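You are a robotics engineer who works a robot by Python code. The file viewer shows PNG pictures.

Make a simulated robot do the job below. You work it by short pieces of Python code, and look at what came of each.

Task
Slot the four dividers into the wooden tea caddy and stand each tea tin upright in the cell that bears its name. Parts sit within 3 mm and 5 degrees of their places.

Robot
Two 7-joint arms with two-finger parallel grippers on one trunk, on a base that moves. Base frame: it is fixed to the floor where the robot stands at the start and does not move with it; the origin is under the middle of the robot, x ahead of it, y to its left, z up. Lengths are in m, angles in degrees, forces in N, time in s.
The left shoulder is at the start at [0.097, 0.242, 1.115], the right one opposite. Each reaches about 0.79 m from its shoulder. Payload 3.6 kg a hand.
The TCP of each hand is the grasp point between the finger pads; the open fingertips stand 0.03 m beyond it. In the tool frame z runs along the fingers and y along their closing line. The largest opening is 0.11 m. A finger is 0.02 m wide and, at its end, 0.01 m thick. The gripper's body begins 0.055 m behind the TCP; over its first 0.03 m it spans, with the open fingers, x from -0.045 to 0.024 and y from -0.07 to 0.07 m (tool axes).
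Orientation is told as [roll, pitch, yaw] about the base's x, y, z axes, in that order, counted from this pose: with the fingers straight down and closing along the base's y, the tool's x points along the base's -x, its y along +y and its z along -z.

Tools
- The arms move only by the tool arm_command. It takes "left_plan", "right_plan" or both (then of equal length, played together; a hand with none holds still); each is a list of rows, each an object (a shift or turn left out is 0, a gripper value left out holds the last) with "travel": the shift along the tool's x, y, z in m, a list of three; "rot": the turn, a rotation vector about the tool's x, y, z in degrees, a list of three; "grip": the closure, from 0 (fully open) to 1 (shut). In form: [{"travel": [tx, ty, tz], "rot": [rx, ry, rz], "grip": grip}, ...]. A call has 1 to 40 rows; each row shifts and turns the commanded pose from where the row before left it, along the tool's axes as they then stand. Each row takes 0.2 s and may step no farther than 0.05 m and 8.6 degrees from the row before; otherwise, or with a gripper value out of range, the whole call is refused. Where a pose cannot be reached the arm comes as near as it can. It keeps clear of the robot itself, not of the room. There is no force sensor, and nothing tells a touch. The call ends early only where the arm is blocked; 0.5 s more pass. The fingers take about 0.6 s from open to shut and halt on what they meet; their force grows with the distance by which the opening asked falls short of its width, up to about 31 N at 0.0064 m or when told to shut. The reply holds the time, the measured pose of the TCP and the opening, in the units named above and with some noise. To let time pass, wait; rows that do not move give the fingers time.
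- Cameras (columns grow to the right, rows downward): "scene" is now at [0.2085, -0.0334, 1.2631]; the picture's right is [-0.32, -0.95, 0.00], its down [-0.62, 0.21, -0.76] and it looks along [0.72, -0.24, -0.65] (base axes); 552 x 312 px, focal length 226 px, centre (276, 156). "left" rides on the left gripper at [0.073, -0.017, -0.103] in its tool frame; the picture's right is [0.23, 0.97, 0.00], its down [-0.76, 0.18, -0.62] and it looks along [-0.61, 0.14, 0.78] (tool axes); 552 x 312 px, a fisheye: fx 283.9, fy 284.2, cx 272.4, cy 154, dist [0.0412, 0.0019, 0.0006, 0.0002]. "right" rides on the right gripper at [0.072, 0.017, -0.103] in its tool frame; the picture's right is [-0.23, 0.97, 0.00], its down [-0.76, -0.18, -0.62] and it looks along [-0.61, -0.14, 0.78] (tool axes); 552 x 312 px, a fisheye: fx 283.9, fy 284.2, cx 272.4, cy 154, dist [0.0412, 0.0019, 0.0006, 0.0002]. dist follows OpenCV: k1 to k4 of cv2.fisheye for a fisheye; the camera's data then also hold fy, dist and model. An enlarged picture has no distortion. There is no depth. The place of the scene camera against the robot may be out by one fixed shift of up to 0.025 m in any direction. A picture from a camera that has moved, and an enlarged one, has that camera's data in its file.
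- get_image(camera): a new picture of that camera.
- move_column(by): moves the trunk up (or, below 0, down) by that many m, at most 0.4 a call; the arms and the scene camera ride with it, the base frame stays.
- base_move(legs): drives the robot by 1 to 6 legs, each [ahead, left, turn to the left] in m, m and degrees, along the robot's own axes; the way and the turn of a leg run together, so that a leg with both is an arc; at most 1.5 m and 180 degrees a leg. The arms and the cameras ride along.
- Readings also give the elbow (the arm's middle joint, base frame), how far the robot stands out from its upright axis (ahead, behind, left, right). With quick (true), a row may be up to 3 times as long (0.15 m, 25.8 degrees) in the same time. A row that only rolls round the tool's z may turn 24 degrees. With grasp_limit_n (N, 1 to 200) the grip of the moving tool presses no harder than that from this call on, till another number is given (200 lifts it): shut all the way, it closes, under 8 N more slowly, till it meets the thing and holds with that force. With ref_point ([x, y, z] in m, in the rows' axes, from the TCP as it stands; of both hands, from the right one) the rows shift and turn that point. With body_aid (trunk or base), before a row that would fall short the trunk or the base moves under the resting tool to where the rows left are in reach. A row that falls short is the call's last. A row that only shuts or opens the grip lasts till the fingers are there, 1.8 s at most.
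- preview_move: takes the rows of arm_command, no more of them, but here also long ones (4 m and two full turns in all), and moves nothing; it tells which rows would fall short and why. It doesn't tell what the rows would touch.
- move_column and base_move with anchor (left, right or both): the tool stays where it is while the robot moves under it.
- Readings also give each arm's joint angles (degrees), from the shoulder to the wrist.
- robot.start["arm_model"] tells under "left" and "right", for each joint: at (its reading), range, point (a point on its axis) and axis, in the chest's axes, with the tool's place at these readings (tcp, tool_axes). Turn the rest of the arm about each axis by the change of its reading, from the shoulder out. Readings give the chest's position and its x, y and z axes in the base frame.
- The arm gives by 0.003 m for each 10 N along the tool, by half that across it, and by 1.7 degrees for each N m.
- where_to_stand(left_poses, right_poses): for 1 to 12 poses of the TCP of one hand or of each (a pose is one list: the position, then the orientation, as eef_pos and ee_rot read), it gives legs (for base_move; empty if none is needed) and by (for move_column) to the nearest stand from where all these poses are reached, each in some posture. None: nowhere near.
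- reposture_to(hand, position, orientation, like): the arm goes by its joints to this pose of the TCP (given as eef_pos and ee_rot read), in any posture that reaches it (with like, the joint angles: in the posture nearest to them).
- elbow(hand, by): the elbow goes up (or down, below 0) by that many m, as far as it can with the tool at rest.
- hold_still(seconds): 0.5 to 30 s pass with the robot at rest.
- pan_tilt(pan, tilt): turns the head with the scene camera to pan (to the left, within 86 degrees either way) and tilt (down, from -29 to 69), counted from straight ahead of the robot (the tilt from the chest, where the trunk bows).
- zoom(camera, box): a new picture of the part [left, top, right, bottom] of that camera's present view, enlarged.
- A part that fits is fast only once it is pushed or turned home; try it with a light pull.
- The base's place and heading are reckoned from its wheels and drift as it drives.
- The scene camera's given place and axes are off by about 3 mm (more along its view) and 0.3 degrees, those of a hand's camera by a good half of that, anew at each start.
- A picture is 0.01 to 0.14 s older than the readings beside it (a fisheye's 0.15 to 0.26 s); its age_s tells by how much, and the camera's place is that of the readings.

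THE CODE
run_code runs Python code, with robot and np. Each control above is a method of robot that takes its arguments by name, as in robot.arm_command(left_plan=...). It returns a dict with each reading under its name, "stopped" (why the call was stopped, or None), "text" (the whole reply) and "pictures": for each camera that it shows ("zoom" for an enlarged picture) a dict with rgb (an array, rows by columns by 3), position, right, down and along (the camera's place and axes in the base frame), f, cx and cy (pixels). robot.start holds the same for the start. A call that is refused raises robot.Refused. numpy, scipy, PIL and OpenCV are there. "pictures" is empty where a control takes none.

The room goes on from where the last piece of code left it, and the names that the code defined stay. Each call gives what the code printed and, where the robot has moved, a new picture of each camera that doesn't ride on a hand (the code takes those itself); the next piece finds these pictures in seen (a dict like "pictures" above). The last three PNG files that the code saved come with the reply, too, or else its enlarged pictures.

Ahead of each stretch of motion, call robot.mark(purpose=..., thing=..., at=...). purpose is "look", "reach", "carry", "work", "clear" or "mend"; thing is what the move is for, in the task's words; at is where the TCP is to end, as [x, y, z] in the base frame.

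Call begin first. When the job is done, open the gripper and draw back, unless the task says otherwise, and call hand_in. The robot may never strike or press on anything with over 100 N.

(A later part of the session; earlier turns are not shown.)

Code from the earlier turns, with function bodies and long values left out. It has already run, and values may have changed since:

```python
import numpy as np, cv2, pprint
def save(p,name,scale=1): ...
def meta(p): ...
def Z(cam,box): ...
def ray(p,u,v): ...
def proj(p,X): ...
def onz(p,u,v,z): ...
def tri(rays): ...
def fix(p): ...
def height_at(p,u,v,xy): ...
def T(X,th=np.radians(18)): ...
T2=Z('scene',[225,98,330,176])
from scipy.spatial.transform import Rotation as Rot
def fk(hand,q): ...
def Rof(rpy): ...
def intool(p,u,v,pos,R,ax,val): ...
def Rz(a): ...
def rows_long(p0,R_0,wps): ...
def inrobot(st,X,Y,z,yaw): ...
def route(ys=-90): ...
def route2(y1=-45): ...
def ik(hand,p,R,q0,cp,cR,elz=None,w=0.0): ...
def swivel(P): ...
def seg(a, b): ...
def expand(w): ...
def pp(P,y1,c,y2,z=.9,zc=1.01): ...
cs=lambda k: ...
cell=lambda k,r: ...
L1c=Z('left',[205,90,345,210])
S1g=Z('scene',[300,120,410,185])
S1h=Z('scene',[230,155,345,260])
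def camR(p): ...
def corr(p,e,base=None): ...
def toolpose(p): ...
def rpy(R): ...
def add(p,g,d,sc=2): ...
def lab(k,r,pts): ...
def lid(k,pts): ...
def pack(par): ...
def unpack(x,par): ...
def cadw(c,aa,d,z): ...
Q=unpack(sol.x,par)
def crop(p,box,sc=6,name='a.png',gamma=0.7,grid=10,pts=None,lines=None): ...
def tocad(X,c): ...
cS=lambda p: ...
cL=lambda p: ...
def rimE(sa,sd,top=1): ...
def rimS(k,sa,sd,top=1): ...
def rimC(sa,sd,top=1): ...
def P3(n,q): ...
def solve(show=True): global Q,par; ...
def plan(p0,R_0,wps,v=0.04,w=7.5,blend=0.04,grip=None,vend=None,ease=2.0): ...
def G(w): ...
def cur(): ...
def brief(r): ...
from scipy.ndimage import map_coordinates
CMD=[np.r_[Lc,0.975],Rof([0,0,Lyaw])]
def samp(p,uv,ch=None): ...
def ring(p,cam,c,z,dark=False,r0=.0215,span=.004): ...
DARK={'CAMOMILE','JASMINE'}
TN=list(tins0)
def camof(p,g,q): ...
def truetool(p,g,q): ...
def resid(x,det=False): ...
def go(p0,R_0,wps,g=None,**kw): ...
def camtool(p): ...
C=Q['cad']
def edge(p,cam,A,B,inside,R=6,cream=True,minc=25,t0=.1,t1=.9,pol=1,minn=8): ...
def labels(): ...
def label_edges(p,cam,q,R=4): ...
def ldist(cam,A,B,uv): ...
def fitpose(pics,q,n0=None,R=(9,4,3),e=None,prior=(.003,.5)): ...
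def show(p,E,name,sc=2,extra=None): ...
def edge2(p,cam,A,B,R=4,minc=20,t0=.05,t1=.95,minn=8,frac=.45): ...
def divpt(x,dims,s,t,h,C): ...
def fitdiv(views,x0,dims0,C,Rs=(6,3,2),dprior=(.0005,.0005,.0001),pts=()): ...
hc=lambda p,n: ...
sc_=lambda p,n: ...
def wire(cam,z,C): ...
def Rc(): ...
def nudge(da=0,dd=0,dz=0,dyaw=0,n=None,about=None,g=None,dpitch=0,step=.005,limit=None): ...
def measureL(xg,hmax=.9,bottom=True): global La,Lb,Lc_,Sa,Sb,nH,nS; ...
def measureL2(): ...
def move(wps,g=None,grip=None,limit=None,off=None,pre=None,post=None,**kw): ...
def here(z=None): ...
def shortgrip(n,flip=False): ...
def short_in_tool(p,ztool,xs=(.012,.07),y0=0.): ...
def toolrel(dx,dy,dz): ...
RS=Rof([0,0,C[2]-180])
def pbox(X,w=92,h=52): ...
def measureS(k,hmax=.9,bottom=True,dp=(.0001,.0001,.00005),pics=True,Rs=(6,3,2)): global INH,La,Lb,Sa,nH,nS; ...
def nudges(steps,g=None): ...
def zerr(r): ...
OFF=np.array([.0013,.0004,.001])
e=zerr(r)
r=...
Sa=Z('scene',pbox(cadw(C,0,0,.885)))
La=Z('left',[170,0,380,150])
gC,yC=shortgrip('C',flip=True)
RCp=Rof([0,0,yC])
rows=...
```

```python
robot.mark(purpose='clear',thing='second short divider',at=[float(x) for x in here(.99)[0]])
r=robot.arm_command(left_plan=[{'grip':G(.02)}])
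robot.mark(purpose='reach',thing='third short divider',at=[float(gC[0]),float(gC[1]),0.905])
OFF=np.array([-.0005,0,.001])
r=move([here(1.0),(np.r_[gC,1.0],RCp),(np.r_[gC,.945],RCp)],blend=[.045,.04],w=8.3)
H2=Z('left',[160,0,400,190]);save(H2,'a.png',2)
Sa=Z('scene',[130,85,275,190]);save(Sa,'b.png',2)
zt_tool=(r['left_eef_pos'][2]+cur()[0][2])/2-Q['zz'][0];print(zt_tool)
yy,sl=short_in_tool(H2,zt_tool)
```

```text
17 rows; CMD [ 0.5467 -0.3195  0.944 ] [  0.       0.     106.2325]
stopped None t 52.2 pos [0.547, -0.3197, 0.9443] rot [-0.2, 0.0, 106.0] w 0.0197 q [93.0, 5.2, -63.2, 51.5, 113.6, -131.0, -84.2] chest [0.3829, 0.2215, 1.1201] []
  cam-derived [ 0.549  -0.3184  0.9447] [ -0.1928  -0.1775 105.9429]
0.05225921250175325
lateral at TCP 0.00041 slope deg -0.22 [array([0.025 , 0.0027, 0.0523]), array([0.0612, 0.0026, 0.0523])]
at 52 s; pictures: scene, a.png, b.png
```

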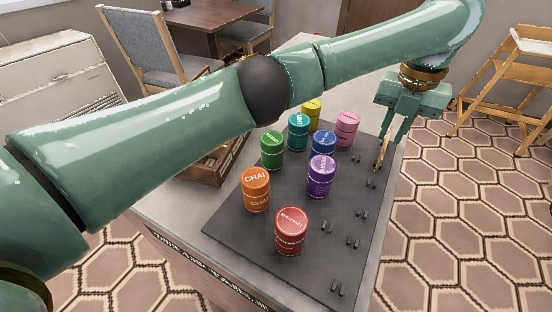

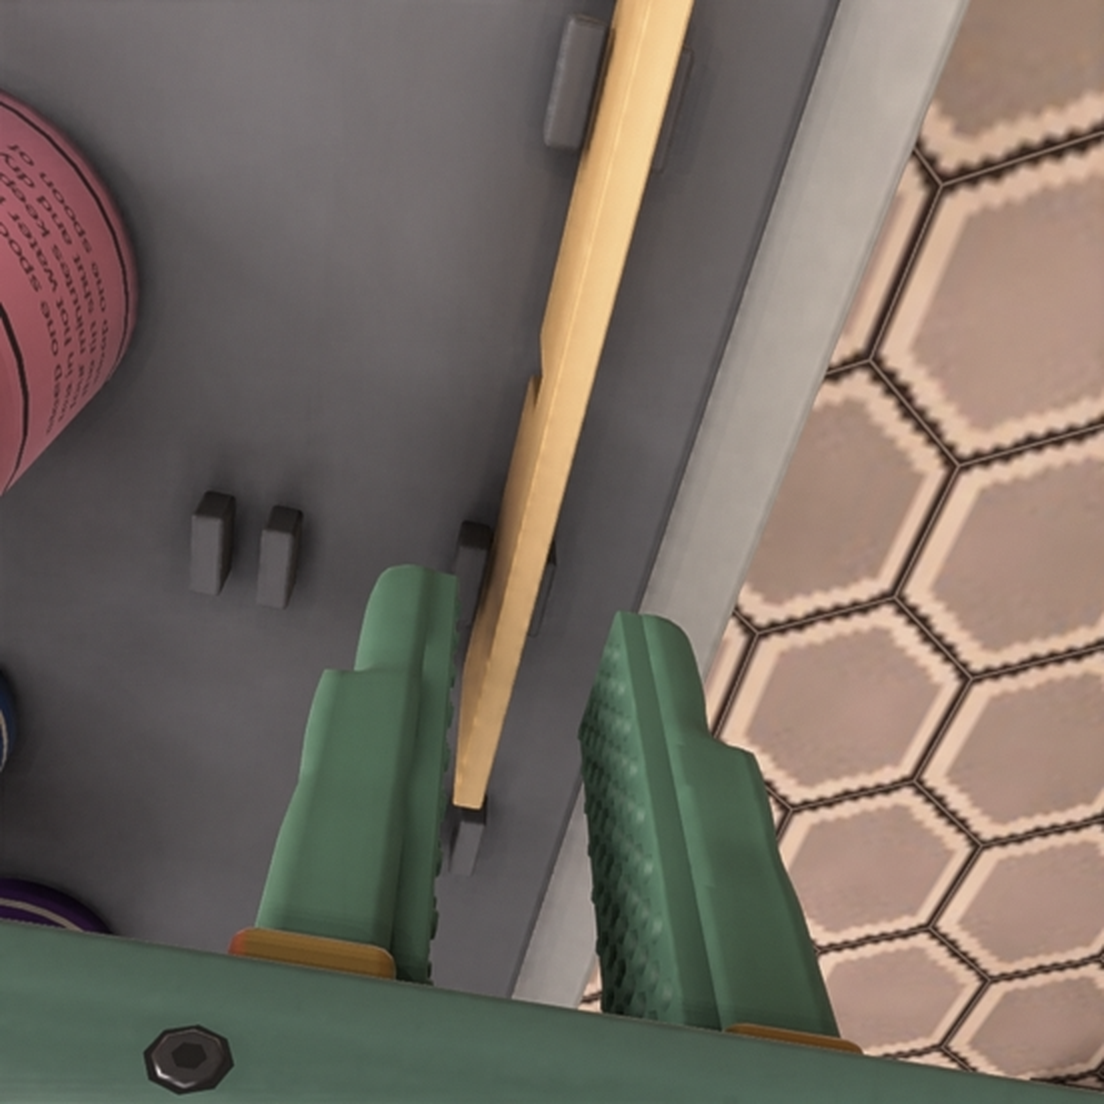

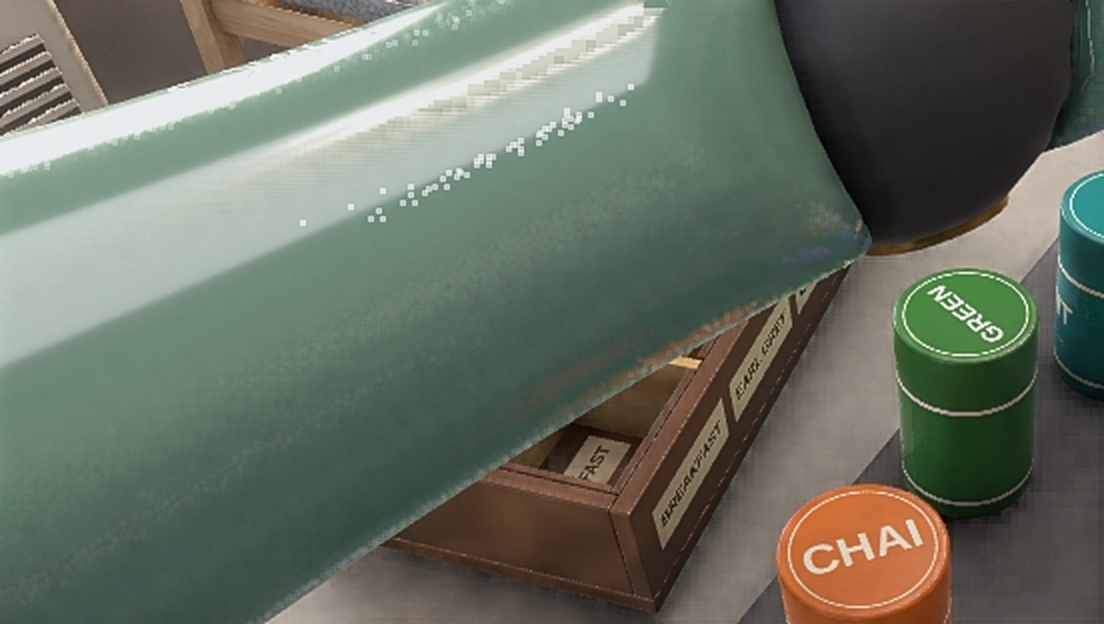

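```python
print('elbow',r['left_elbow'],onz(camtool(H2),467/2,805/2,zt_tool))
tg=toolrel(0.0,.0004,.039)
r=move([(tg+[0,0,.02],CMD[1].copy()),(tg,CMD[1].copy())],v=.018,blend=.01);print('elbow',r['left_elbow'])
H3=Z('left',[205,0,345,120]);yy,sl=short_in_tool(H3,.0135,xs=(.018,.058))
assert abs(yy)<.0016
r=robot.arm_command(left_plan=[{'grip':1.0}]);brief(r);assert .002<r['left_gripper_width']<.006
```

```text
elbow [0.6751, -0.0675, 1.0775] [-0.0434  0.0006  0.0523]
4 rows; CMD [ 0.5464 -0.3196  0.905 ] [  0.       0.     106.2325]
stopped None t 53.5 pos [0.5468, -0.3199, 0.9065] rot [-0.2, 0.0, 106.1] w 0.0197 q [88.8, 5.3, -63.1, 51.7, 107.4, -125.8, -87.9] chest [0.3828, 0.2215, 1.1201] []
  cam-derived [ 0.5502 -0.3184  0.9054] [ -0.1705  -0.1289 106.0053]
elbow [0.6764, -0.0637, 1.0553]
lateral at TCP 0.00076 slope deg -0.11 [array([0.0267, 0.0031, 0.0135]), array([0.0518, 0.0031, 0.0135])]
stopped None t 54.0 pos [0.5471, -0.3193, 0.9054] rot [-0.2, 0.0, 106.1] w 0.0037 q [88.9, 5.2, -63.1, 51.6, 107.5, -125.9, -87.8] chest [0.3829, 0.2214, 1.1201] []
  cam-derived [ 0.5499 -0.3177  0.9052] [ -0.1331  -0.1672 105.8858]
at 54 s; pictures: scene, 351_zoom.png
```

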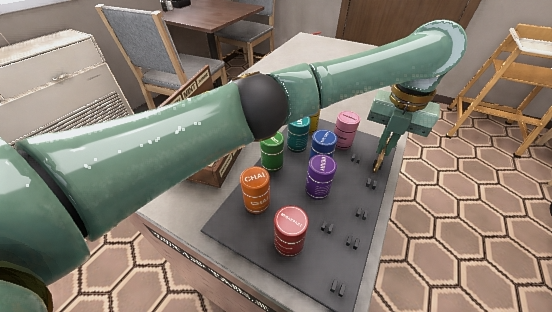

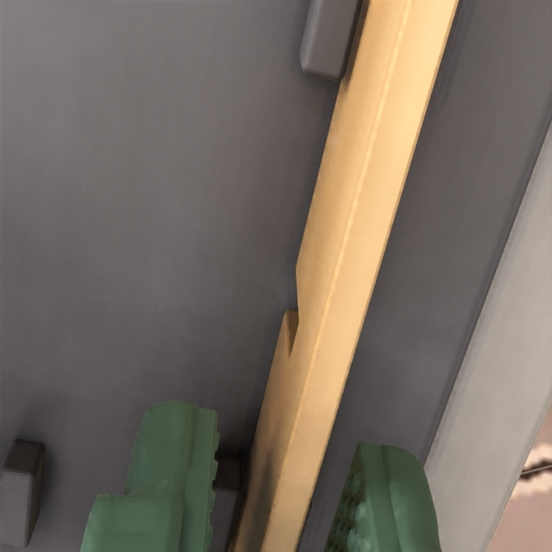

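```python
pl_=here(1.02)
OFF=np.array([.0013,.0004,.001]);pl_=here(1.02)
tg=cadw(C,-.065+.0005,-.0215-.003,.962)
robot.mark(purpose='carry',thing='third short divider',at=[float(x) for x in cadw(C,-.065,-.021,.908)])
r=move([pl_,(np.r_[tg[:2]+Rz(C[2])[:2,0]*-.004,1.02],RS),(tg,RS)],blend=[.045,.04],w=8.3);print('elbow',r['left_elbow'])
INH=np.array([.0215,.0001,.0135])
zC=measureS(-1,Rs=(9,4,2))
```

```text
18 rows; CMD [ 0.8875 -0.1635  0.961 ] [   0.        0.     -150.7841]
stopped None t 58.1 pos [0.8902, -0.1641, 0.9632] rot [0.3, 0.0, -150.8] w 0.0037 q [101.2, 64.5, -81.7, 84.4, 129.5, -119.9, -9.0] chest [0.3831, 0.2217, 1.1201] []
  cam-derived [ 0.8904 -0.1615  0.9632] [   0.2837   -0.1134 -150.8442]
elbow [0.9154, 0.1224, 1.117]
edges 62 rms px 0.14 n [ 0.0024  0.0011  0.0008  0.2774 -0.108  -0.0977]
edges 110 rms px 0.2 n [ 0.0004 -0.     -0.0002 -0.0151 -0.046  -0.0088]
tool in caddy [-0.0662 -0.0227  0.9629] [ 0.0792  0.1238 -0.0501]
x0 [ -0.0663  -0.0011   0.9494 -90.0501   0.       0.    ]
div [ -0.0665  -0.0027   0.9488 -89.9383   0.0488  -0.2933   0.0651   0.0457   0.0025] 
 sd [0.0001 0.0001 0.0001 0.1307 0.1531 0.1412 0.0001 0.0001 0.0001] n 22 res [-0.1 -0.1 -0.1 -0.   0.1  0.2  0.1  0.2  0.   0.1  0.   0.   0.2  0.1 -0.6 -1.   0.   0.1 -0.2 -0.1 -0.1 -0. ]
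 bottom end 1 [-0.0014 -0.0023  0.9034]
 bottom end -1 [-0.0015 -0.0025  0.9027]
inhand [0.02   0.0003 0.0142]
at 58 s; pictures: scene, a.png, b.png
```

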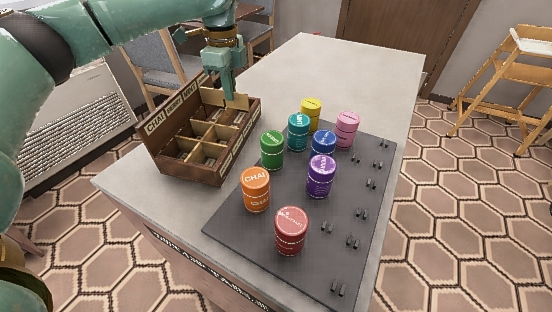

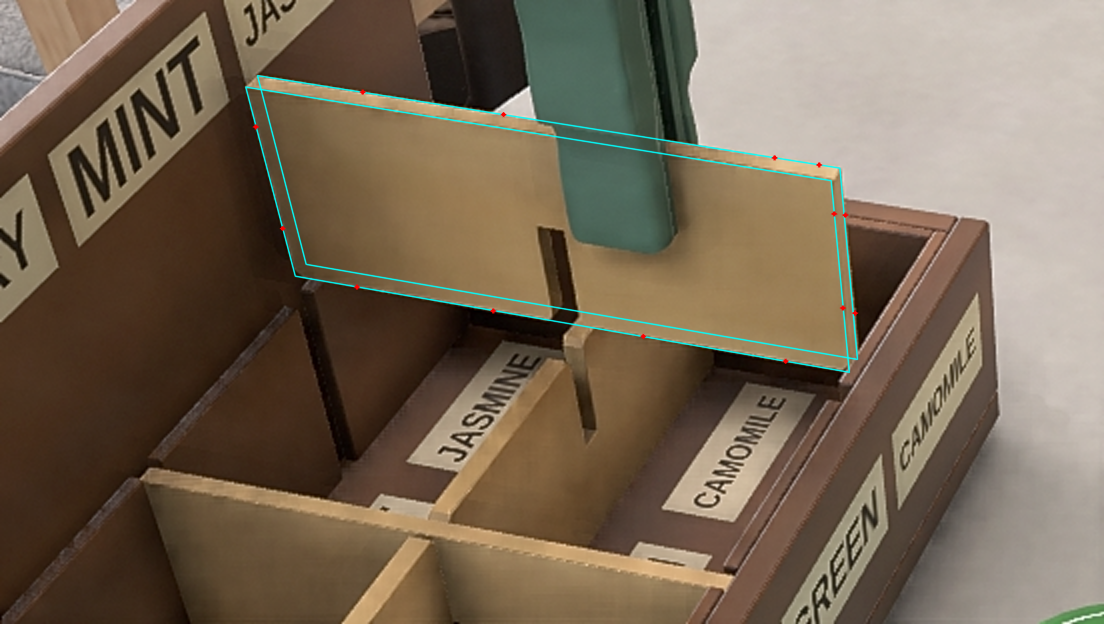

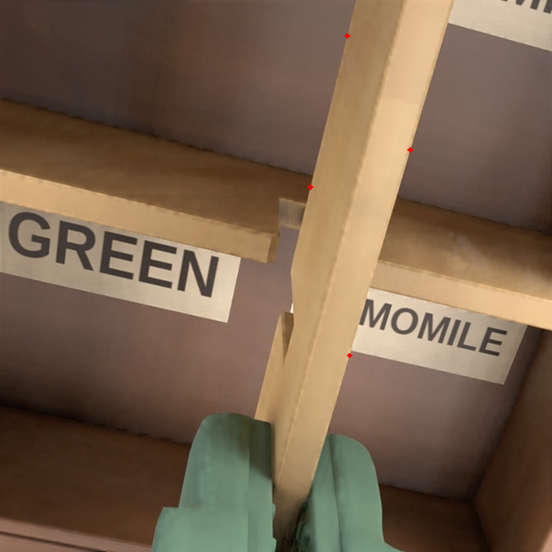

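```python
r=nudges([(.001,.0017,-.002),(.0006,.0011,-.002),(0,0,-.001)])
zC=measureS(-1)
```

```text
CMD [ 0.8892 -0.1608  0.956 ] [   0.        0.     -150.7841]
stopped None t 59.1 pos [0.891, -0.1623, 0.9568] rot [0.2, 0.1, -150.8] w 0.0037 q [100.4, 65.0, -81.5, 85.0, 128.8, -119.0, -9.5] chest [0.3831, 0.2216, 1.1201] []
  cam-derived [ 0.892  -0.1593  0.9567] [   0.1978    0.0264 -150.8053]
edges 62 rms px 0.14 n [ 0.0012  0.0004 -0.0001  0.0547 -0.1193 -0.0269]
edges 104 rms px 0.35 n [ 0.0002  0.     -0.0003 -0.0102 -0.0427 -0.0163]
tool in caddy [-0.0636 -0.0198  0.957 ] [ 0.078   0.0548 -0.0744]
x0 [ -0.064    0.0002   0.9429 -90.0744   0.       0.    ]
div [ -0.0638  -0.0007   0.9439 -89.9904  -0.0392  -0.21     0.065    0.0457   0.0025] 
 sd [0.0001 0.0001 0.0001 0.113  0.1452 0.1419 0.0001 0.0001 0.0001] n 22 res [-0.1 -0.1 -0.1 -0.   0.2  0.1  0.1  0.1 -0.1  0.3  0.2  0.   0.1  0.  -0.7 -1.   0.2  0.1 -0.1 -0.1 -0.  -0.2]
 bottom end 1 [ 0.0012 -0.0005  0.8984]
 bottom end -1 [ 0.0012 -0.0006  0.8979]
inhand [0.019  0.0001 0.0132]
at 59 s; pictures: scene, a.png, b.png
```

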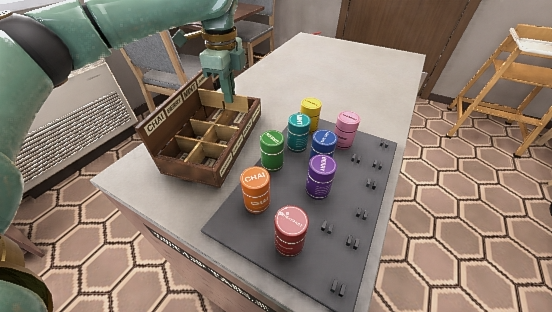

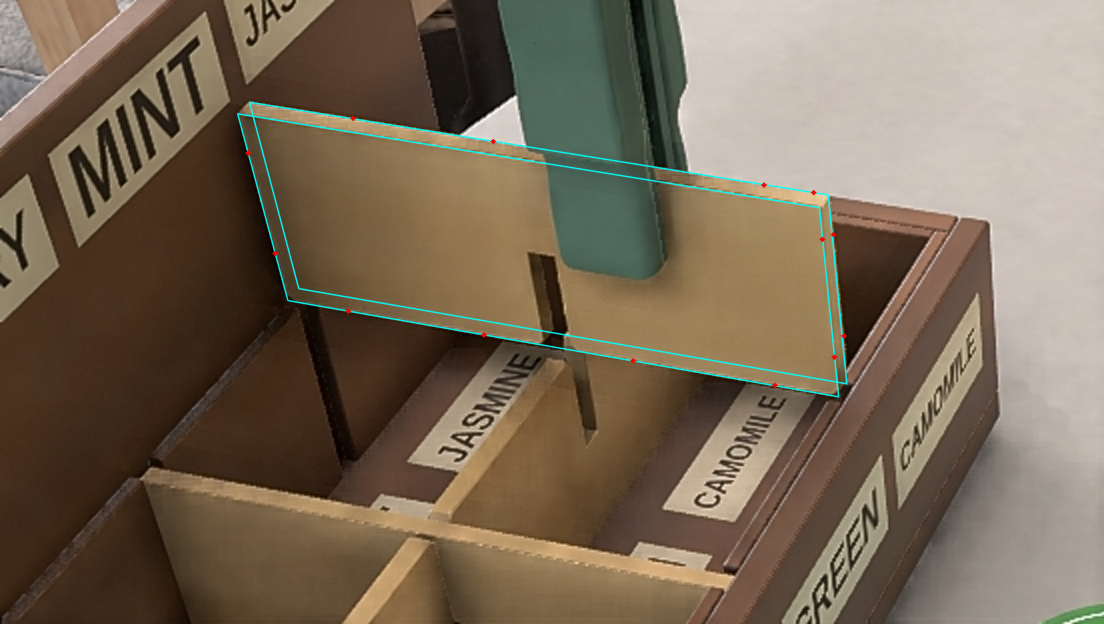

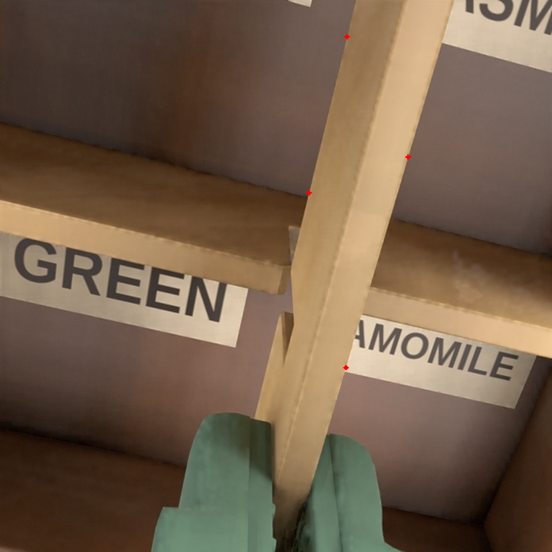

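```python
robot.mark(purpose='work',thing='third short divider',at=[float(x) for x in cadw(C,-.065,-.02,.908)])
r=nudges([(-.001,.0002,-.0008)])
zC=measureS(-1)
ea=tocad(divpt(zC[:6],zC[6:],0,0,1,C),C)[0]+.065;print('ea',ea)
if -.0002<ea<.0006:
    r=nudges([(.0002-ea,0,-.0015),(0,0,-.0015),(0,0,-.002)]);print(zerr(r))
    zC=measureS(-1,hmax=.8)
```

```text
CMD [ 0.8898 -0.1615  0.9552] [   0.        0.     -150.7841]
stopped None t 59.6 pos [0.8931, -0.1632, 0.9558] rot [0.2, 0.0, -150.8] w 0.0037 q [100.3, 64.8, -81.5, 84.6, 128.7, -118.9, -9.8] chest [0.3831, 0.2215, 1.1201] []
  cam-derived [ 0.8918 -0.1587  0.956 ] [  -0.0512    0.0121 -150.8129]
edges 62 rms px 0.14 n [0.0014 0.0007 0.0006 0.0262 0.0614 0.1136]
edges 106 rms px 0.44 n [ 0.0002  0.0001 -0.0004 -0.0045 -0.0431 -0.0157]
tool in caddy [-0.0638 -0.0203  0.9559] [ 0.0585  0.0645 -0.0794]
x0 [ -0.064   -0.0013   0.9427 -90.0794   0.       0.    ]
div [ -0.0639  -0.0016   0.9436 -89.9639  -0.0606  -0.1461   0.0651   0.0457   0.0024] 
 sd [0.0001 0.0001 0.0001 0.1297 0.1415 0.147  0.0001 0.0001 0.    ] n 22 res [-0.2 -0.  -0.1  0.   0.1  0.2  0.1  0.2 -0.2  0.2  0.  -0.2  0.   0.2  0.1  0.1 -0.7 -0.5 -0.1  0.   0.1 -0.1]
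 bottom end 1 [ 0.0011 -0.0015  0.8981]
 bottom end -1 [ 0.001  -0.0016  0.8977]
inhand [0.0187 0.     0.0123]
ea 0.0010715979479169746
at 60 s; pictures: scene, a.png, b.png
```

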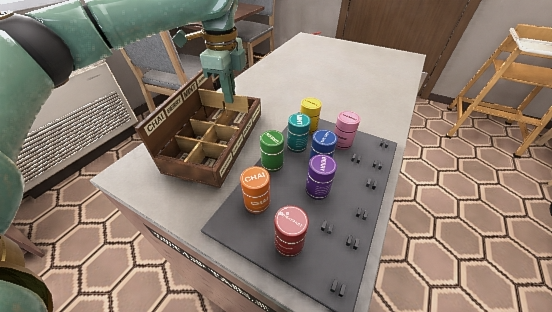

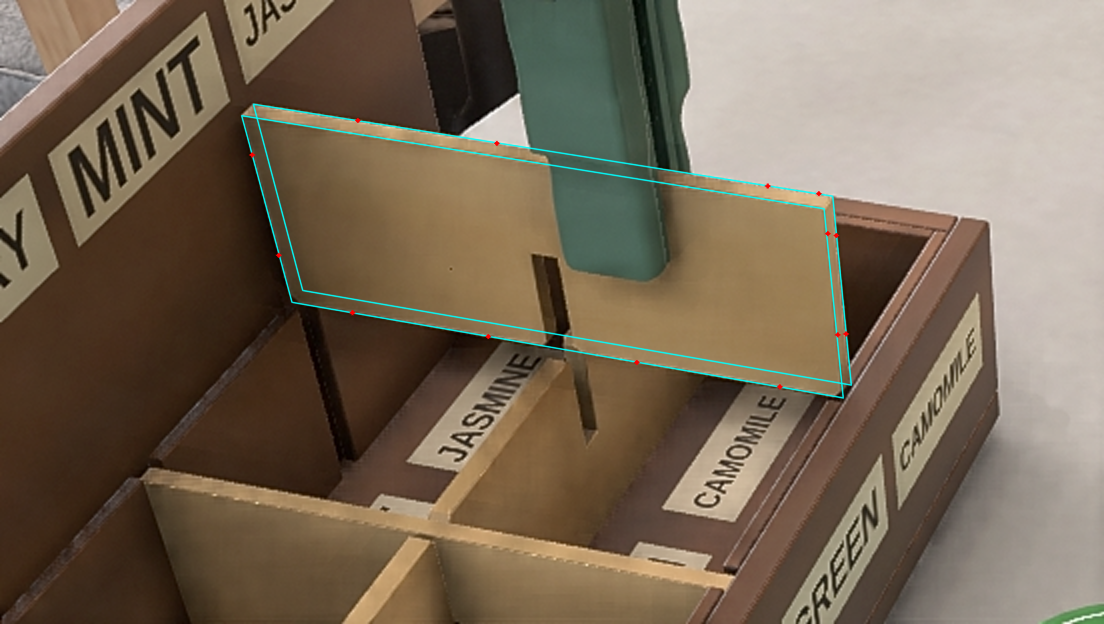

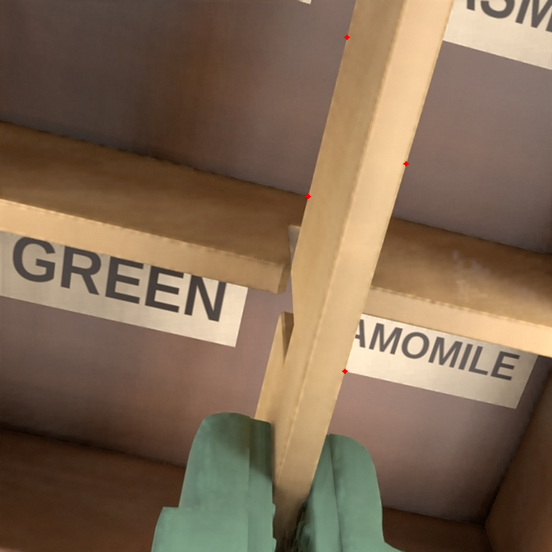

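```python
r=nudges([(-.0008,.0008,-.0005)])
zC=measureS(-1)
ea=tocad(divpt(zC[:6],zC[6:],0,0,1,C),C)[0]+.065;print('ea',ea)
if -.0003<ea<.0006:
    r=nudges([(0,0,-.0015),(0,0,-.0015),(0,0,-.0025)]);print(zerr(r))
    zC=measureS(-1,hmax=.8)
```

```text
CMD [ 0.8909 -0.1618  0.9547] [   0.        0.     -150.7841]
stopped None t 60.1 pos [0.8923, -0.1629, 0.9551] rot [0.2, 0.0, -150.8] w 0.0037 q [100.2, 64.7, -81.5, 84.4, 128.6, -118.8, -9.9] chest [0.3831, 0.2215, 1.1201] []
  cam-derived [ 0.8918 -0.1592  0.9555] [  -0.027     0.0226 -150.8116]
edges 62 rms px 0.14 n [0.0021 0.0009 0.0002 0.0068 0.0557 0.1221]
edges 108 rms px 0.23 n [ 0.0002  0.0002 -0.0004  0.0065 -0.0353 -0.0119]
tool in caddy [-0.0648 -0.0203  0.9558] [ 0.088   0.0564 -0.0884]
x0 [ -0.0649  -0.0016   0.9436 -90.0884   0.       0.    ]
div [ -0.065   -0.0012   0.9429 -89.9994  -0.0786  -0.2171   0.065    0.0457   0.0025] 
 sd [0.0001 0.0001 0.0001 0.1158 0.1467 0.1506 0.0001 0.0001 0.0001] n 22 res [-0.1 -0.1 -0.1 -0.1  0.1  0.1  0.1  0.1 -0.1  0.2  0.2  0.1  0.1  0.  -0.5 -0.6  0.4  0.1 -0.  -0.1 -0.  -0.3]
 bottom end 1 [-0.     -0.001   0.8975]
 bottom end -1 [-0.     -0.0011  0.897 ]
inhand [0.019  0.0001 0.0129]
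ea -1.335600892066191e-05
CMD [ 0.8909 -0.1618  0.9492] [   0.        0.     -150.7841]
stopped None t 61.0 pos [0.8913, -0.1631, 0.95] rot [0.2, 0.1, -150.8] w 0.0037 q [99.5, 64.9, -81.4, 84.8, 127.8, -117.9, -10.2] chest [0.3833, 0.2216, 1.1201] []
  cam-derived [ 0.8912 -0.1602  0.9489] [   0.0978   -0.0227 -150.7314]
0.00022683316659677377
edges 64 rms px 0.38 n [ 0.0018  0.0016 -0.0022  0.1267  0.0057  0.0819]
edges 102 rms px 0.2 n [ 0.0002  0.     -0.0003 -0.0114 -0.0402 -0.0203]
tool in caddy [-0.0647 -0.0202  0.9514] [ 0.123   0.1133 -0.0076]
x0 [ -0.0649  -0.0012   0.9385 -90.0076   0.       0.    ]
div [ -0.0651  -0.0009   0.9375 -89.8983  -0.0201  -0.2838   0.0651   0.0457   0.0025] 
 sd [0.0001 0.0001 0.0001 0.122  0.1533 0.1411 0.0001 0.0001 0.0001] n 22 res [-0.1 -0.1 -0.1 -0.   0.2  0.1  0.1  0.2  0.2  0.1  0.   0.1  0.   0.1 -0.5 -0.6  0.3  0.  -0.2 -0.1  0.  -0. ]
 bottom end 1 [ 0.     -0.0006  0.8921]
 bottom end -1 [-0.0002 -0.0007  0.8914]
inhand [0.0193 0.0003 0.014 ]
at 61 s; pictures: scene, a.png, b.png
```

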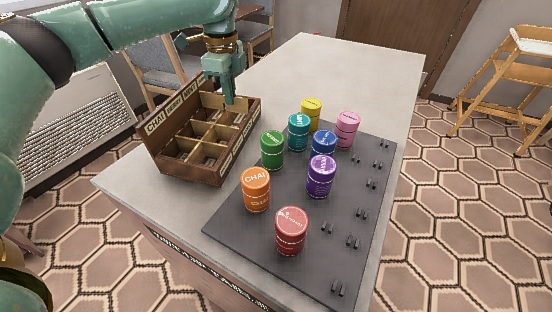

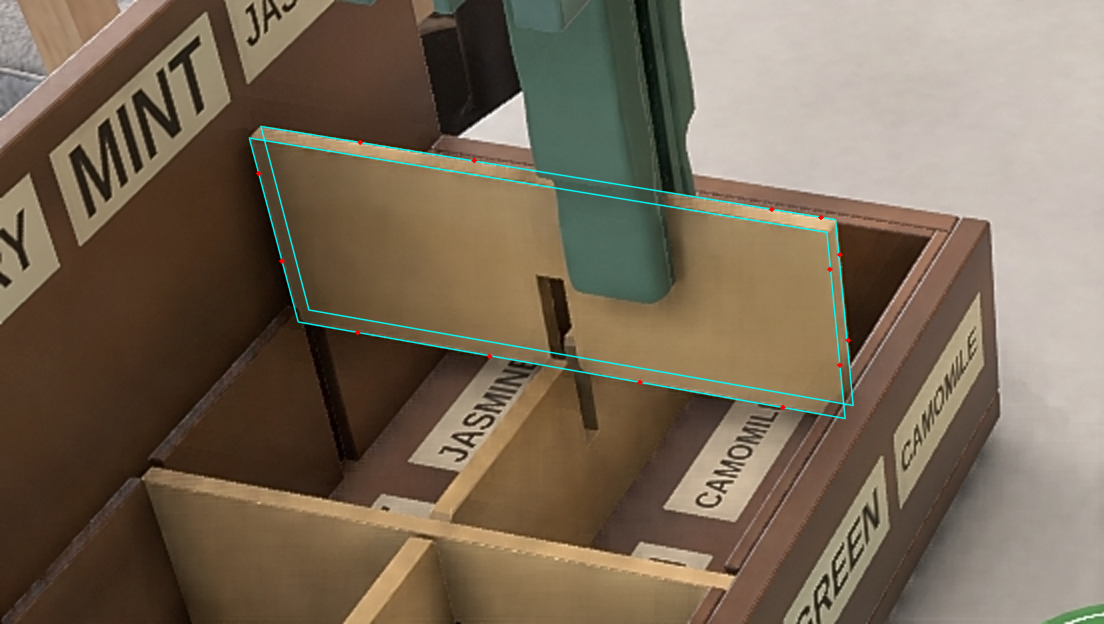

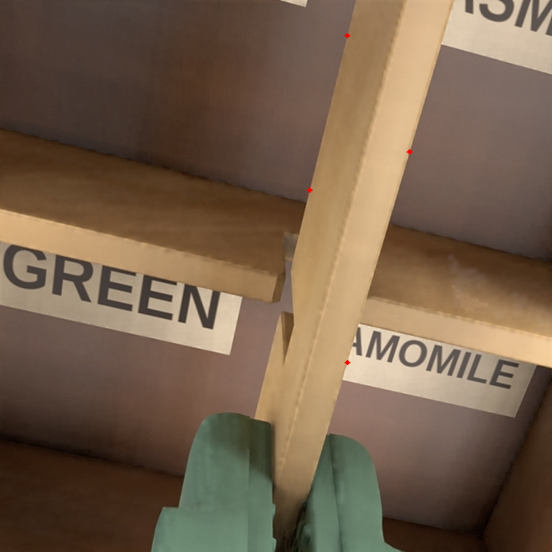

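```python
r=nudges([(.0001,.0003,-.004),(0,0,-.007),(0,0,-.007),(0,0,-.005),(0,0,-.003)]);e=zerr(r);print('zerr',e,r['left_elbow'])
if e<.003:
    r=nudges([(0,0,-.006),(0,0,-.006),(0,0,-.004),(0,0,-.002)]);print('zerr',zerr(r),r['left_elbow'])
Sa=Z('scene',pbox(cadw(C,-.065,0,.885)));save(Sa,'a.png',2)
La=Z('left',[170,0,380,150]);save(La,'b.png',1.5)
for n in TN: print(n,Q[n],tocad(np.r_[Q[n],0],C)[:2],sorted([(round(float(np.linalg.norm(Q[m]-Q[n])),3),m,round(float(np.degrees(np.arctan2(*(Q[m]-Q[n])[::-1]))))) for m in TN if m!=n])[:3])
```

```text
CMD [ 0.8911 -0.1616  0.9232] [   0.        0.     -150.7841]
stopped None t 62.3 pos [0.8914, -0.1623, 0.9246] rot [0.3, 0.1, -150.8] w 0.0037 q [95.9, 65.2, -81.0, 85.2, 124.1, -113.4, -12.7] chest [0.3832, 0.2215, 1.1201] []
  cam-derived [ 0.8917 -0.1585  0.9254] [   0.2168    0.0568 -150.7788]
zerr 0.0017918684785506178 [0.915, 0.1254, 1.1017]
CMD [ 0.8911 -0.1616  0.9052] [   0.        0.     -150.7841]
stopped None t 63.3 pos [0.8924, -0.1622, 0.9081] rot [0.3, -0.1, -150.8] w 0.0037 q [93.5, 65.1, -80.8, 84.9, 121.8, -110.3, -14.4] chest [0.3829, 0.222, 1.1202] []
  cam-derived [ 0.8921 -0.1588  0.9085] [   0.2334   -0.1216 -150.8275]
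zerr 0.003106985631417314 [0.9181, 0.1282, 1.0937]
CHAI [ 0.6616 -0.0405] [ 0.1535 -0.163 ] [(0.101, 'BREAKFAST', 171), (0.107, 'GREEN', -61), (0.127, 'BERRY', -121)]
BREAKFAST [ 0.5616 -0.0254] [ 0.2154 -0.2428] [(0.101, 'CHAI', -9), (0.129, 'BERRY', -74), (0.187, 'GREEN', -35)]
BERRY [ 0.5963 -0.1495] [ 0.0902 -0.2731] [(0.076, 'EARL GREY', -56), (0.119, 'GREEN', 7), (0.127, 'CHAI', 59)]
EARL GREY [ 0.6388 -0.213 ] [ 0.014  -0.2671] [(0.076, 'BERRY', 124), (0.077, 'MINT', -5), (0.095, 'JASMINE', -88)]
GREEN [ 0.7144 -0.134 ] [ 0.046  -0.1625] [(0.086, 'MINT', -90), (0.107, 'CHAI', 119), (0.109, 'EARL GREY', -134)]
MINT [ 0.7151 -0.2201] [-0.0295 -0.204 ] [(0.076, 'CAMOMILE', -72), (0.077, 'EARL GREY', 175), (0.086, 'GREEN', 90)]
CAMOMILE [ 0.7389 -0.2927] [-0.1044 -0.2186] [(0.076, 'MINT', 108), (0.099, 'JASMINE', -171), (0.128, 'EARL GREY', 141)]
JASMINE [ 0.6414 -0.308 ] [-0.0702 -0.3112] [(0.095, 'EARL GREY', 92), (0.099, 'CAMOMILE', 9), (0.115, 'MINT', 50)]
at 63 s; pictures: scene, a.png, b.png
```

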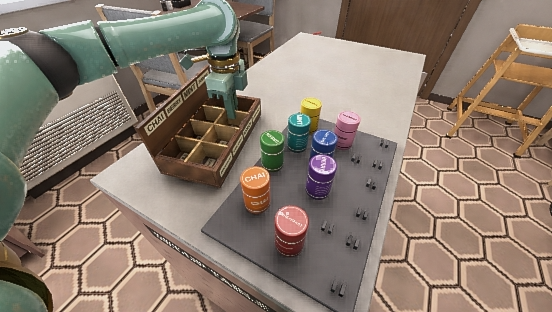

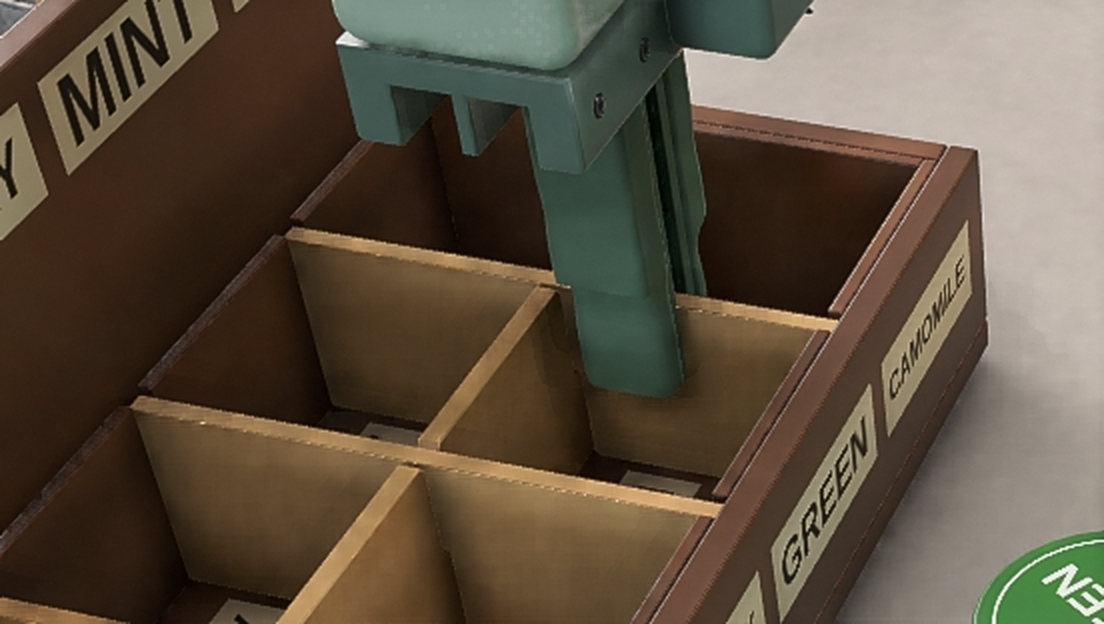

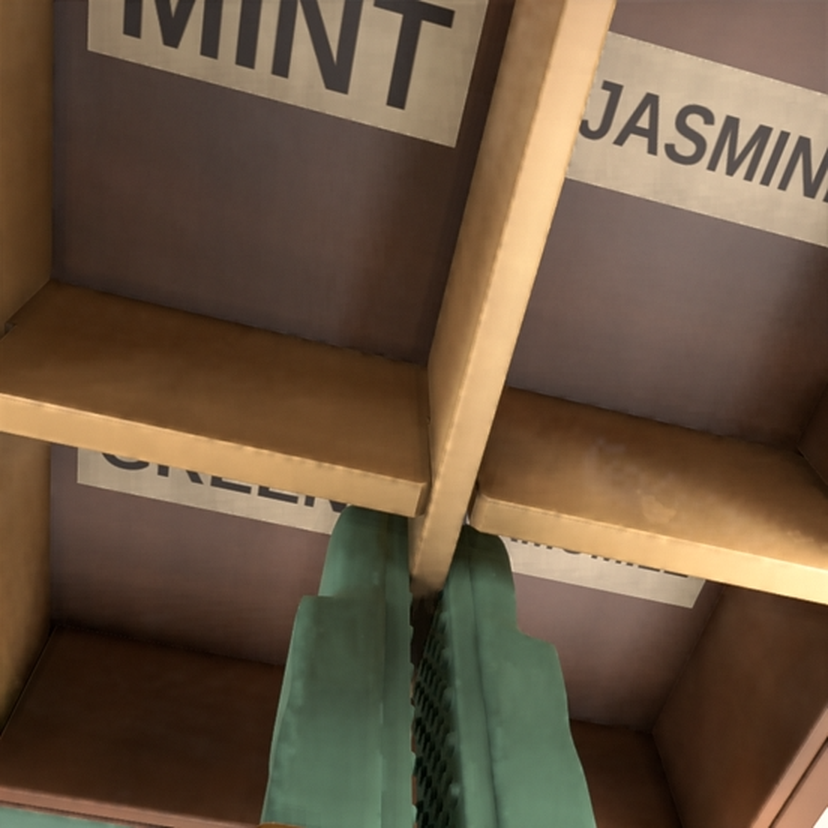

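```python
ZT=Q['zz'][1];TH=ZT-(Q['zz'][0]-.0457);GD=.022;ZG=.0295-GD;ZF=.8496;print(TH)
CELL={'CHAI':(1.5,1),'BERRY':(.5,1),'MINT':(-.5,1),'JASMINE':(-1.5,1),'BREAKFAST':(1.5,-1),'EARL GREY':(.5,-1),'GREEN':(-.5,-1),'CAMOMILE':(-1.5,-1)}
def tinR(n): return Rof([0,0,C[2]-180+(30 if CELL[n][1]>0 else 45)])
def tinx(n): return .003 if CELL[n][1]>0 else 0.
def move2(wps,gat=None,**kw):
    rows=plan(CMD[0],CMD[1],[(np.array(p,float)-OFF,R) for p,R in wps],**kw)
    if gat: rows[gat[0]]['grip']=gat[1]
    pv=robot.preview_move(left_plan=rows)['text']
    if 'every row' not in pv: print('PREVIEW',pv);raise RuntimeError('preview')
    r=robot.arm_command(left_plan=rows)
    for x in rows:
        CMD[0]=CMD[0]+CMD[1]@np.array(x['travel']);CMD[1]=CMD[1]@Rot.from_rotvec(np.radians(x['rot'])).as_matrix()
    print(len(rows),'rows; CMD',CMD[0],rpy(CMD[1]),'elbow',r['left_elbow']);brief(r)
    assert r['stopped'] is None
    return r
def ring_tool(n,zg,c0,box=(190,0,370,180)):
    p=Z('left',box);ct=camtool(p);z=zg;c=np.array(c0,float)
    for _ in range(3):
        res=ring(p,ct,c,z,n in DARK,span=.005)
        if res is None: return None,p
        c,rr,cnt=res;o=ct['position'];k=.02145/rr
        X=o+(np.r_[c,z]-o)*k;c,z=X[:2],X[2]
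    print('ring in tool',X,'n',cnt);return X,p
def reach_tin(n,zup=1.01):
    R=tinR(n);g=np.r_[Q[n],0]-R@[tinx(n),0,0]
    robot.mark(purpose='reach',thing=n+' tin',at=[float(g[0]),float(g[1]),float(ZT+ZG)])
    r=move2([here(zup),(np.r_[g[:2],zup],R),(np.r_[g[:2],.975],R)],gat=(5,G(.068)),blend=[.035,.03],v=.042)
    X,p=ring_tool(n,.975-ZT,[tinx(n),0]);save(p,'a.png',1.2);return X
robot.mark(purpose='clear',thing='third short divider',at=[float(x) for x in here(.99)[0]])
r=robot.arm_command(left_plan=[{'grip':G(.02)}])
OFF=np.array([.0005,.0004,.001])
X=reach_tin('CHAI')
Sa=Z('scene',[130,85,275,190]);save(Sa,'b.png',2)
```

```text
0.08224848864749623
11 rows; CMD [ 0.6596 -0.0435  0.974 ] [   0.        0.     -120.7841] elbow [0.908, 0.1079, 1.1529]
stopped None t 66.6 pos [0.6613, -0.045, 0.9733] rot [0.0, 0.2, -121.0] w 0.0676 q [114.2, 60.5, -92.7, 133.5, 136.2, -112.1, 69.8] chest [0.3829, 0.2215, 1.1201] []
  cam-derived [ 0.6599 -0.0412  0.9733] [   0.1428    0.2647 -120.8899]
ring in tool [ 0.0028 -0.0014  0.0452] n 72
at 67 s; pictures: scene, a.png, b.png
```

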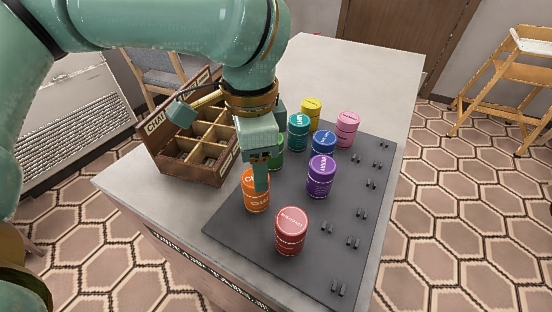

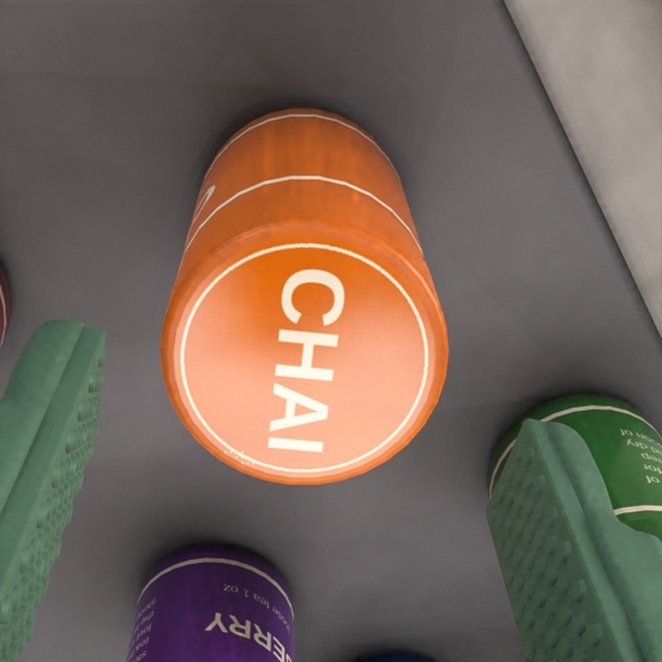

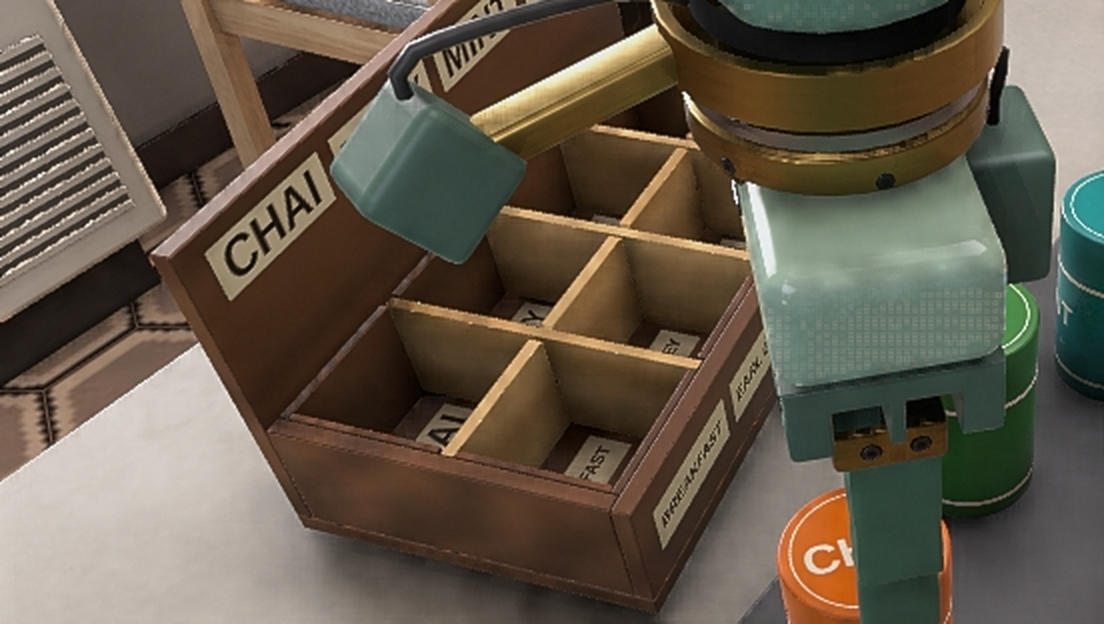

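```python
def cellw(n,z): return cadw(C,CELL[n][0]*.0651,CELL[n][1]*.0325,z)
def grab_tin(n,X):
    global TIN,W
    tg=toolrel((X[0]-tinx(n))*.8,X[1]*.8,X[2]-ZG)
    r=move2([(tg+[0,0,.018],CMD[1].copy()),(tg,CMD[1].copy())],v=.018,blend=.008)
    X2,p=ring_tool(n,ZG,[tinx(n),0],box=(180,30,380,200))
    assert X2 is not None and abs(X2[1])<.003 and abs(X2[0]-tinx(n))<.003,X2
    r=robot.arm_command(left_plan=[{'grip':1.0}],grasp_limit_n=20);W=r['left_gripper_width'];print('width',W);assert .045<W<.055
    TIN,p=ring_tool(n,ZG,[X2[0],0],box=(180,30,380,200))
def carry_tin(n):
    R=CMD[1].copy();ztcp=ZF+TH+TIN[2];tg=cellw(n,0)-R@[TIN[0],TIN[1],0]
    robot.mark(purpose='carry',thing=n+' tin',at=[float(tg[0]),float(tg[1]),float(ztcp)])
    back=Rz(C[2])[:,0]*(-.003 if CELL[n][1]>0 else -.002)
    r=move2([here(1.048),(np.r_[(tg+back)[:2],1.048],R),(np.r_[(tg+back*.3)[:2],ztcp+.0465+.009],R)],blend=[.04,.03],v=.038)
    return r
def measure_tin(n,r,hand=True):
    global Sa,nS,Hb
    X,p=ring_tool(n,TIN[2],TIN[:2],box=(180,30,380,200))
    tp,tR=cur();tp=(tp+r['left_eef_pos'])/2
    top=tp+CMD[1]@X;ctr=tocad(cellw(n,0),C);print('kin',tocad(top,C)-ctr)
    out=[tocad(top,C)-ctr]
    if hand:
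        Hb=Z('left',[150,0,400,190]);Hc=Z('left',[330,0,510,200]);Hd=Z('left',[50,0,230,170])
        try:
            nH,E=fitpose([Hb,Hc,Hd],Q,n0=np.array([.0015,.001,0,.1,-.05,0]),R=(12,5,3),prior=(.002,.2))
            t2,R2=toolpose(corr(Hb,nH));print('hand',tocad(t2+R2@X,C)-ctr,'len',len(E))
            if len(E)>=16: top=t2+R2@X
        except Exception as e: print('hand fit failed',e)
    Sa=Z('scene',pbox(top-[0,0,.02]));Sc=Z('scene',[135,95,227,147]);Sd=Z('scene',[175,135,267,187])
    nS,_=fitpose([Sa,Sc,Sd],Q,e=Q['eS1'],prior=(.001,.1))
    res=ring(Sa,sc_(Sa,nS),top,top[2],n in DARK)
    if res: print('scene',tocad(np.r_[res[0],top[2]],C)-ctr,'r',res[1],res[2])
    save(Sa,'a.png',2)
    if hand: show(Hb,E,'b.png',sc=1.5 if False else 1)
grab_tin('CHAI',X)
r=carry_tin('CHAI')
measure_tin('CHAI',r)
```

```text
4 rows; CMD [ 0.6585 -0.043   0.9363] [   0.        0.     -120.7841] elbow [0.9055, 0.1027, 1.1319]
stopped None t 67.7 pos [0.6581, -0.0451, 0.9374] rot [-0.1, 0.2, -121.1] w 0.0676 q [108.0, 60.5, -93.7, 134.4, 127.5, -108.2, 68.7] chest [0.3831, 0.2217, 1.1201] []
  cam-derived [ 0.6576 -0.0415  0.938 ] [   0.1065    0.1632 -120.9953]
ring in tool [0.0049 0.0005 0.0104] n 70
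width 0.0495
ring in tool [0.0038 0.0001 0.0078] n 70
11 rows; CMD [0.8561 0.0021 0.9942] [   0.        0.     -120.7841] elbow [0.9346, 0.2705, 1.1196]
stopped None t 71.6 pos [0.8567, 0.0007, 0.994] rot [-0.1, 0.1, -121.1] w 0.0496 q [120.8, 92.1, -94.3, 122.5, 143.0, -128.3, 37.2] chest [0.3831, 0.2217, 1.1201] []
  cam-derived [0.8577 0.0034 0.9938] [  -0.0356    0.103  -120.93  ]
ring in tool [0.0038 0.0001 0.0078] n 72
kin [-0.0007 -0.0006  0.9861]
edges 24 rms px 0.17 n [ 0.0028 -0.0014 -0.0008 -0.1945 -0.0975  0.0175]
hand [-0.0008  0.0032  0.9859] len 24
edges 40 rms px 0.67 n [ 0.0003  0.0002 -0.0001  0.0014 -0.056   0.0043]
scene [0.0001 0.0012 0.9859] r 0.022787404234880182 17
at 72 s; pictures: scene, a.png, b.png
```

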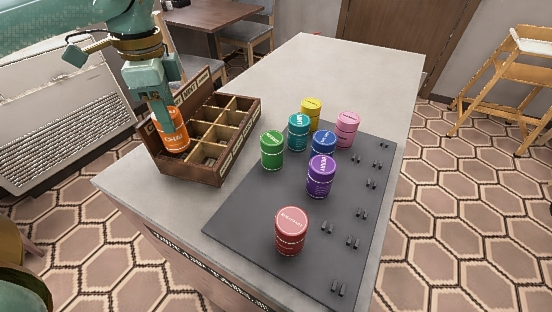

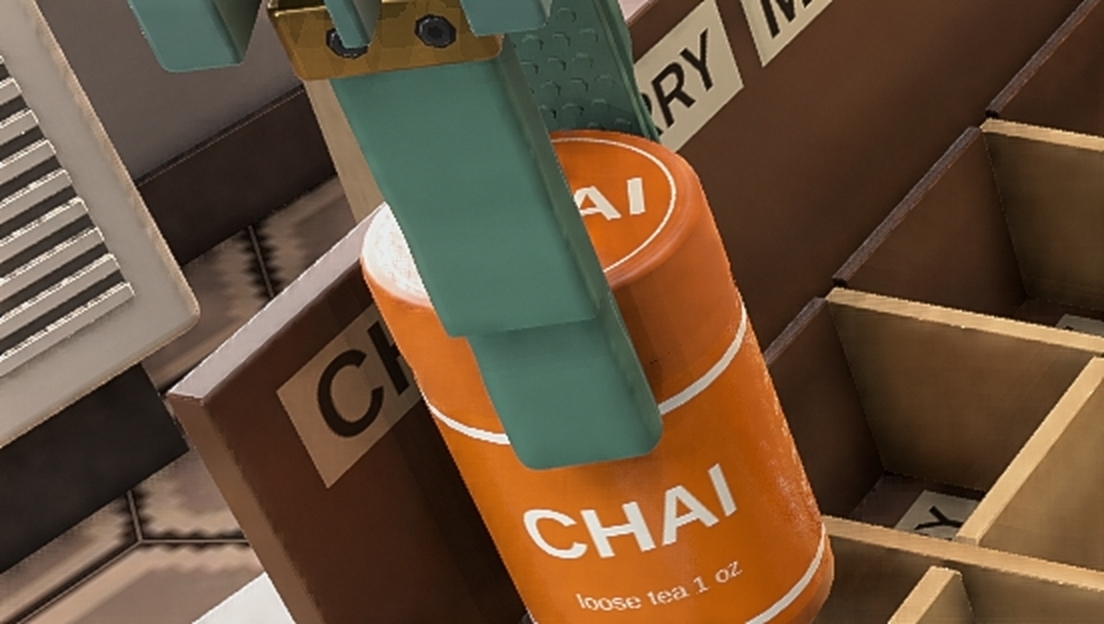

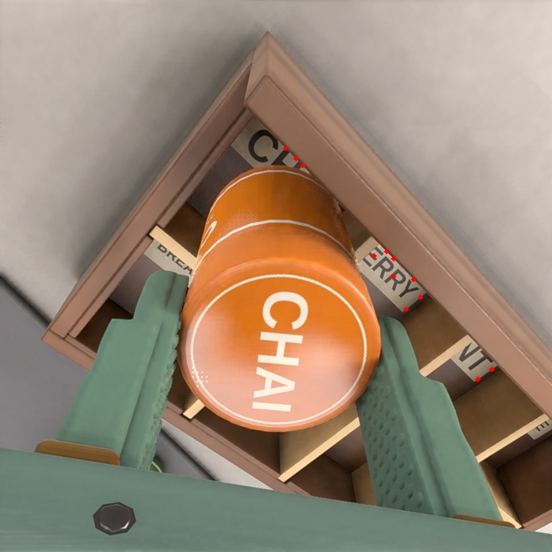

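```python
from scipy.ndimage import gaussian_filter
def ridge_img(p,dark,sig):
    g=p['rgb'].astype(float);g=g.mean(2) if dark else g.min(2)
    r=gaussian_filter(g,sig*.6)-gaussian_filter(g,sig*1.8)
    return np.clip(-r if dark else r,-6,14)
def circle_score(Rg,cam,c,z,r,front=False):
    th=np.linspace(0,2*np.pi,120,endpoint=False)
    if front:
        a0=np.arctan2(*(cam['position'][:2]-c[:2])[::-1]);th=a0+np.linspace(-1.25,1.25,70)
    uv=proj(cam,np.stack([c[0]+r*np.cos(th),c[1]+r*np.sin(th),np.full(len(th),z)],-1))
    return map_coordinates(Rg,[uv[:,1]-.5,uv[:,0]-.5],order=1,mode='constant',cval=0).sum()
for p,g,n in [(S1h,'S1','BREAKFAST'),(S1h,'S1','CHAI'),(L1c,'L1','BERRY'),(S1g,'S1','EARL GREY'),(T2,'S0','GREEN')]:
    cam=camof(p,g,Q);Rg=ridge_img(p,False,1.3)
    for lo,hi in[(.02,.035),(.065,.08)]:
        best=max((circle_score(Rg,cam,Q[n],ZT-h,r_,True),h,r_) for h in np.arange(lo,hi,.0002) for r_ in np.arange(.024,.027,.0002));print(n,np.round(best,4))
```

```text
BREAKFAST [929.5048   0.0254   0.025 ]
BREAKFAST [711.5511   0.0718   0.0254]
CHAI [952.6302   0.0242   0.0254]
CHAI [878.9187   0.0718   0.0254]
BERRY [972.0173   0.0246   0.0252]
BERRY [914.231    0.0728   0.025 ]
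EARL GREY [978.813    0.0246   0.0252]
EARL GREY [163.5192   0.0736   0.0248]
GREEN [975.9301   0.025    0.0248]
GREEN [708.9362   0.0734   0.024 ]
at 72 s; pictures: none, as the robot has not moved
```

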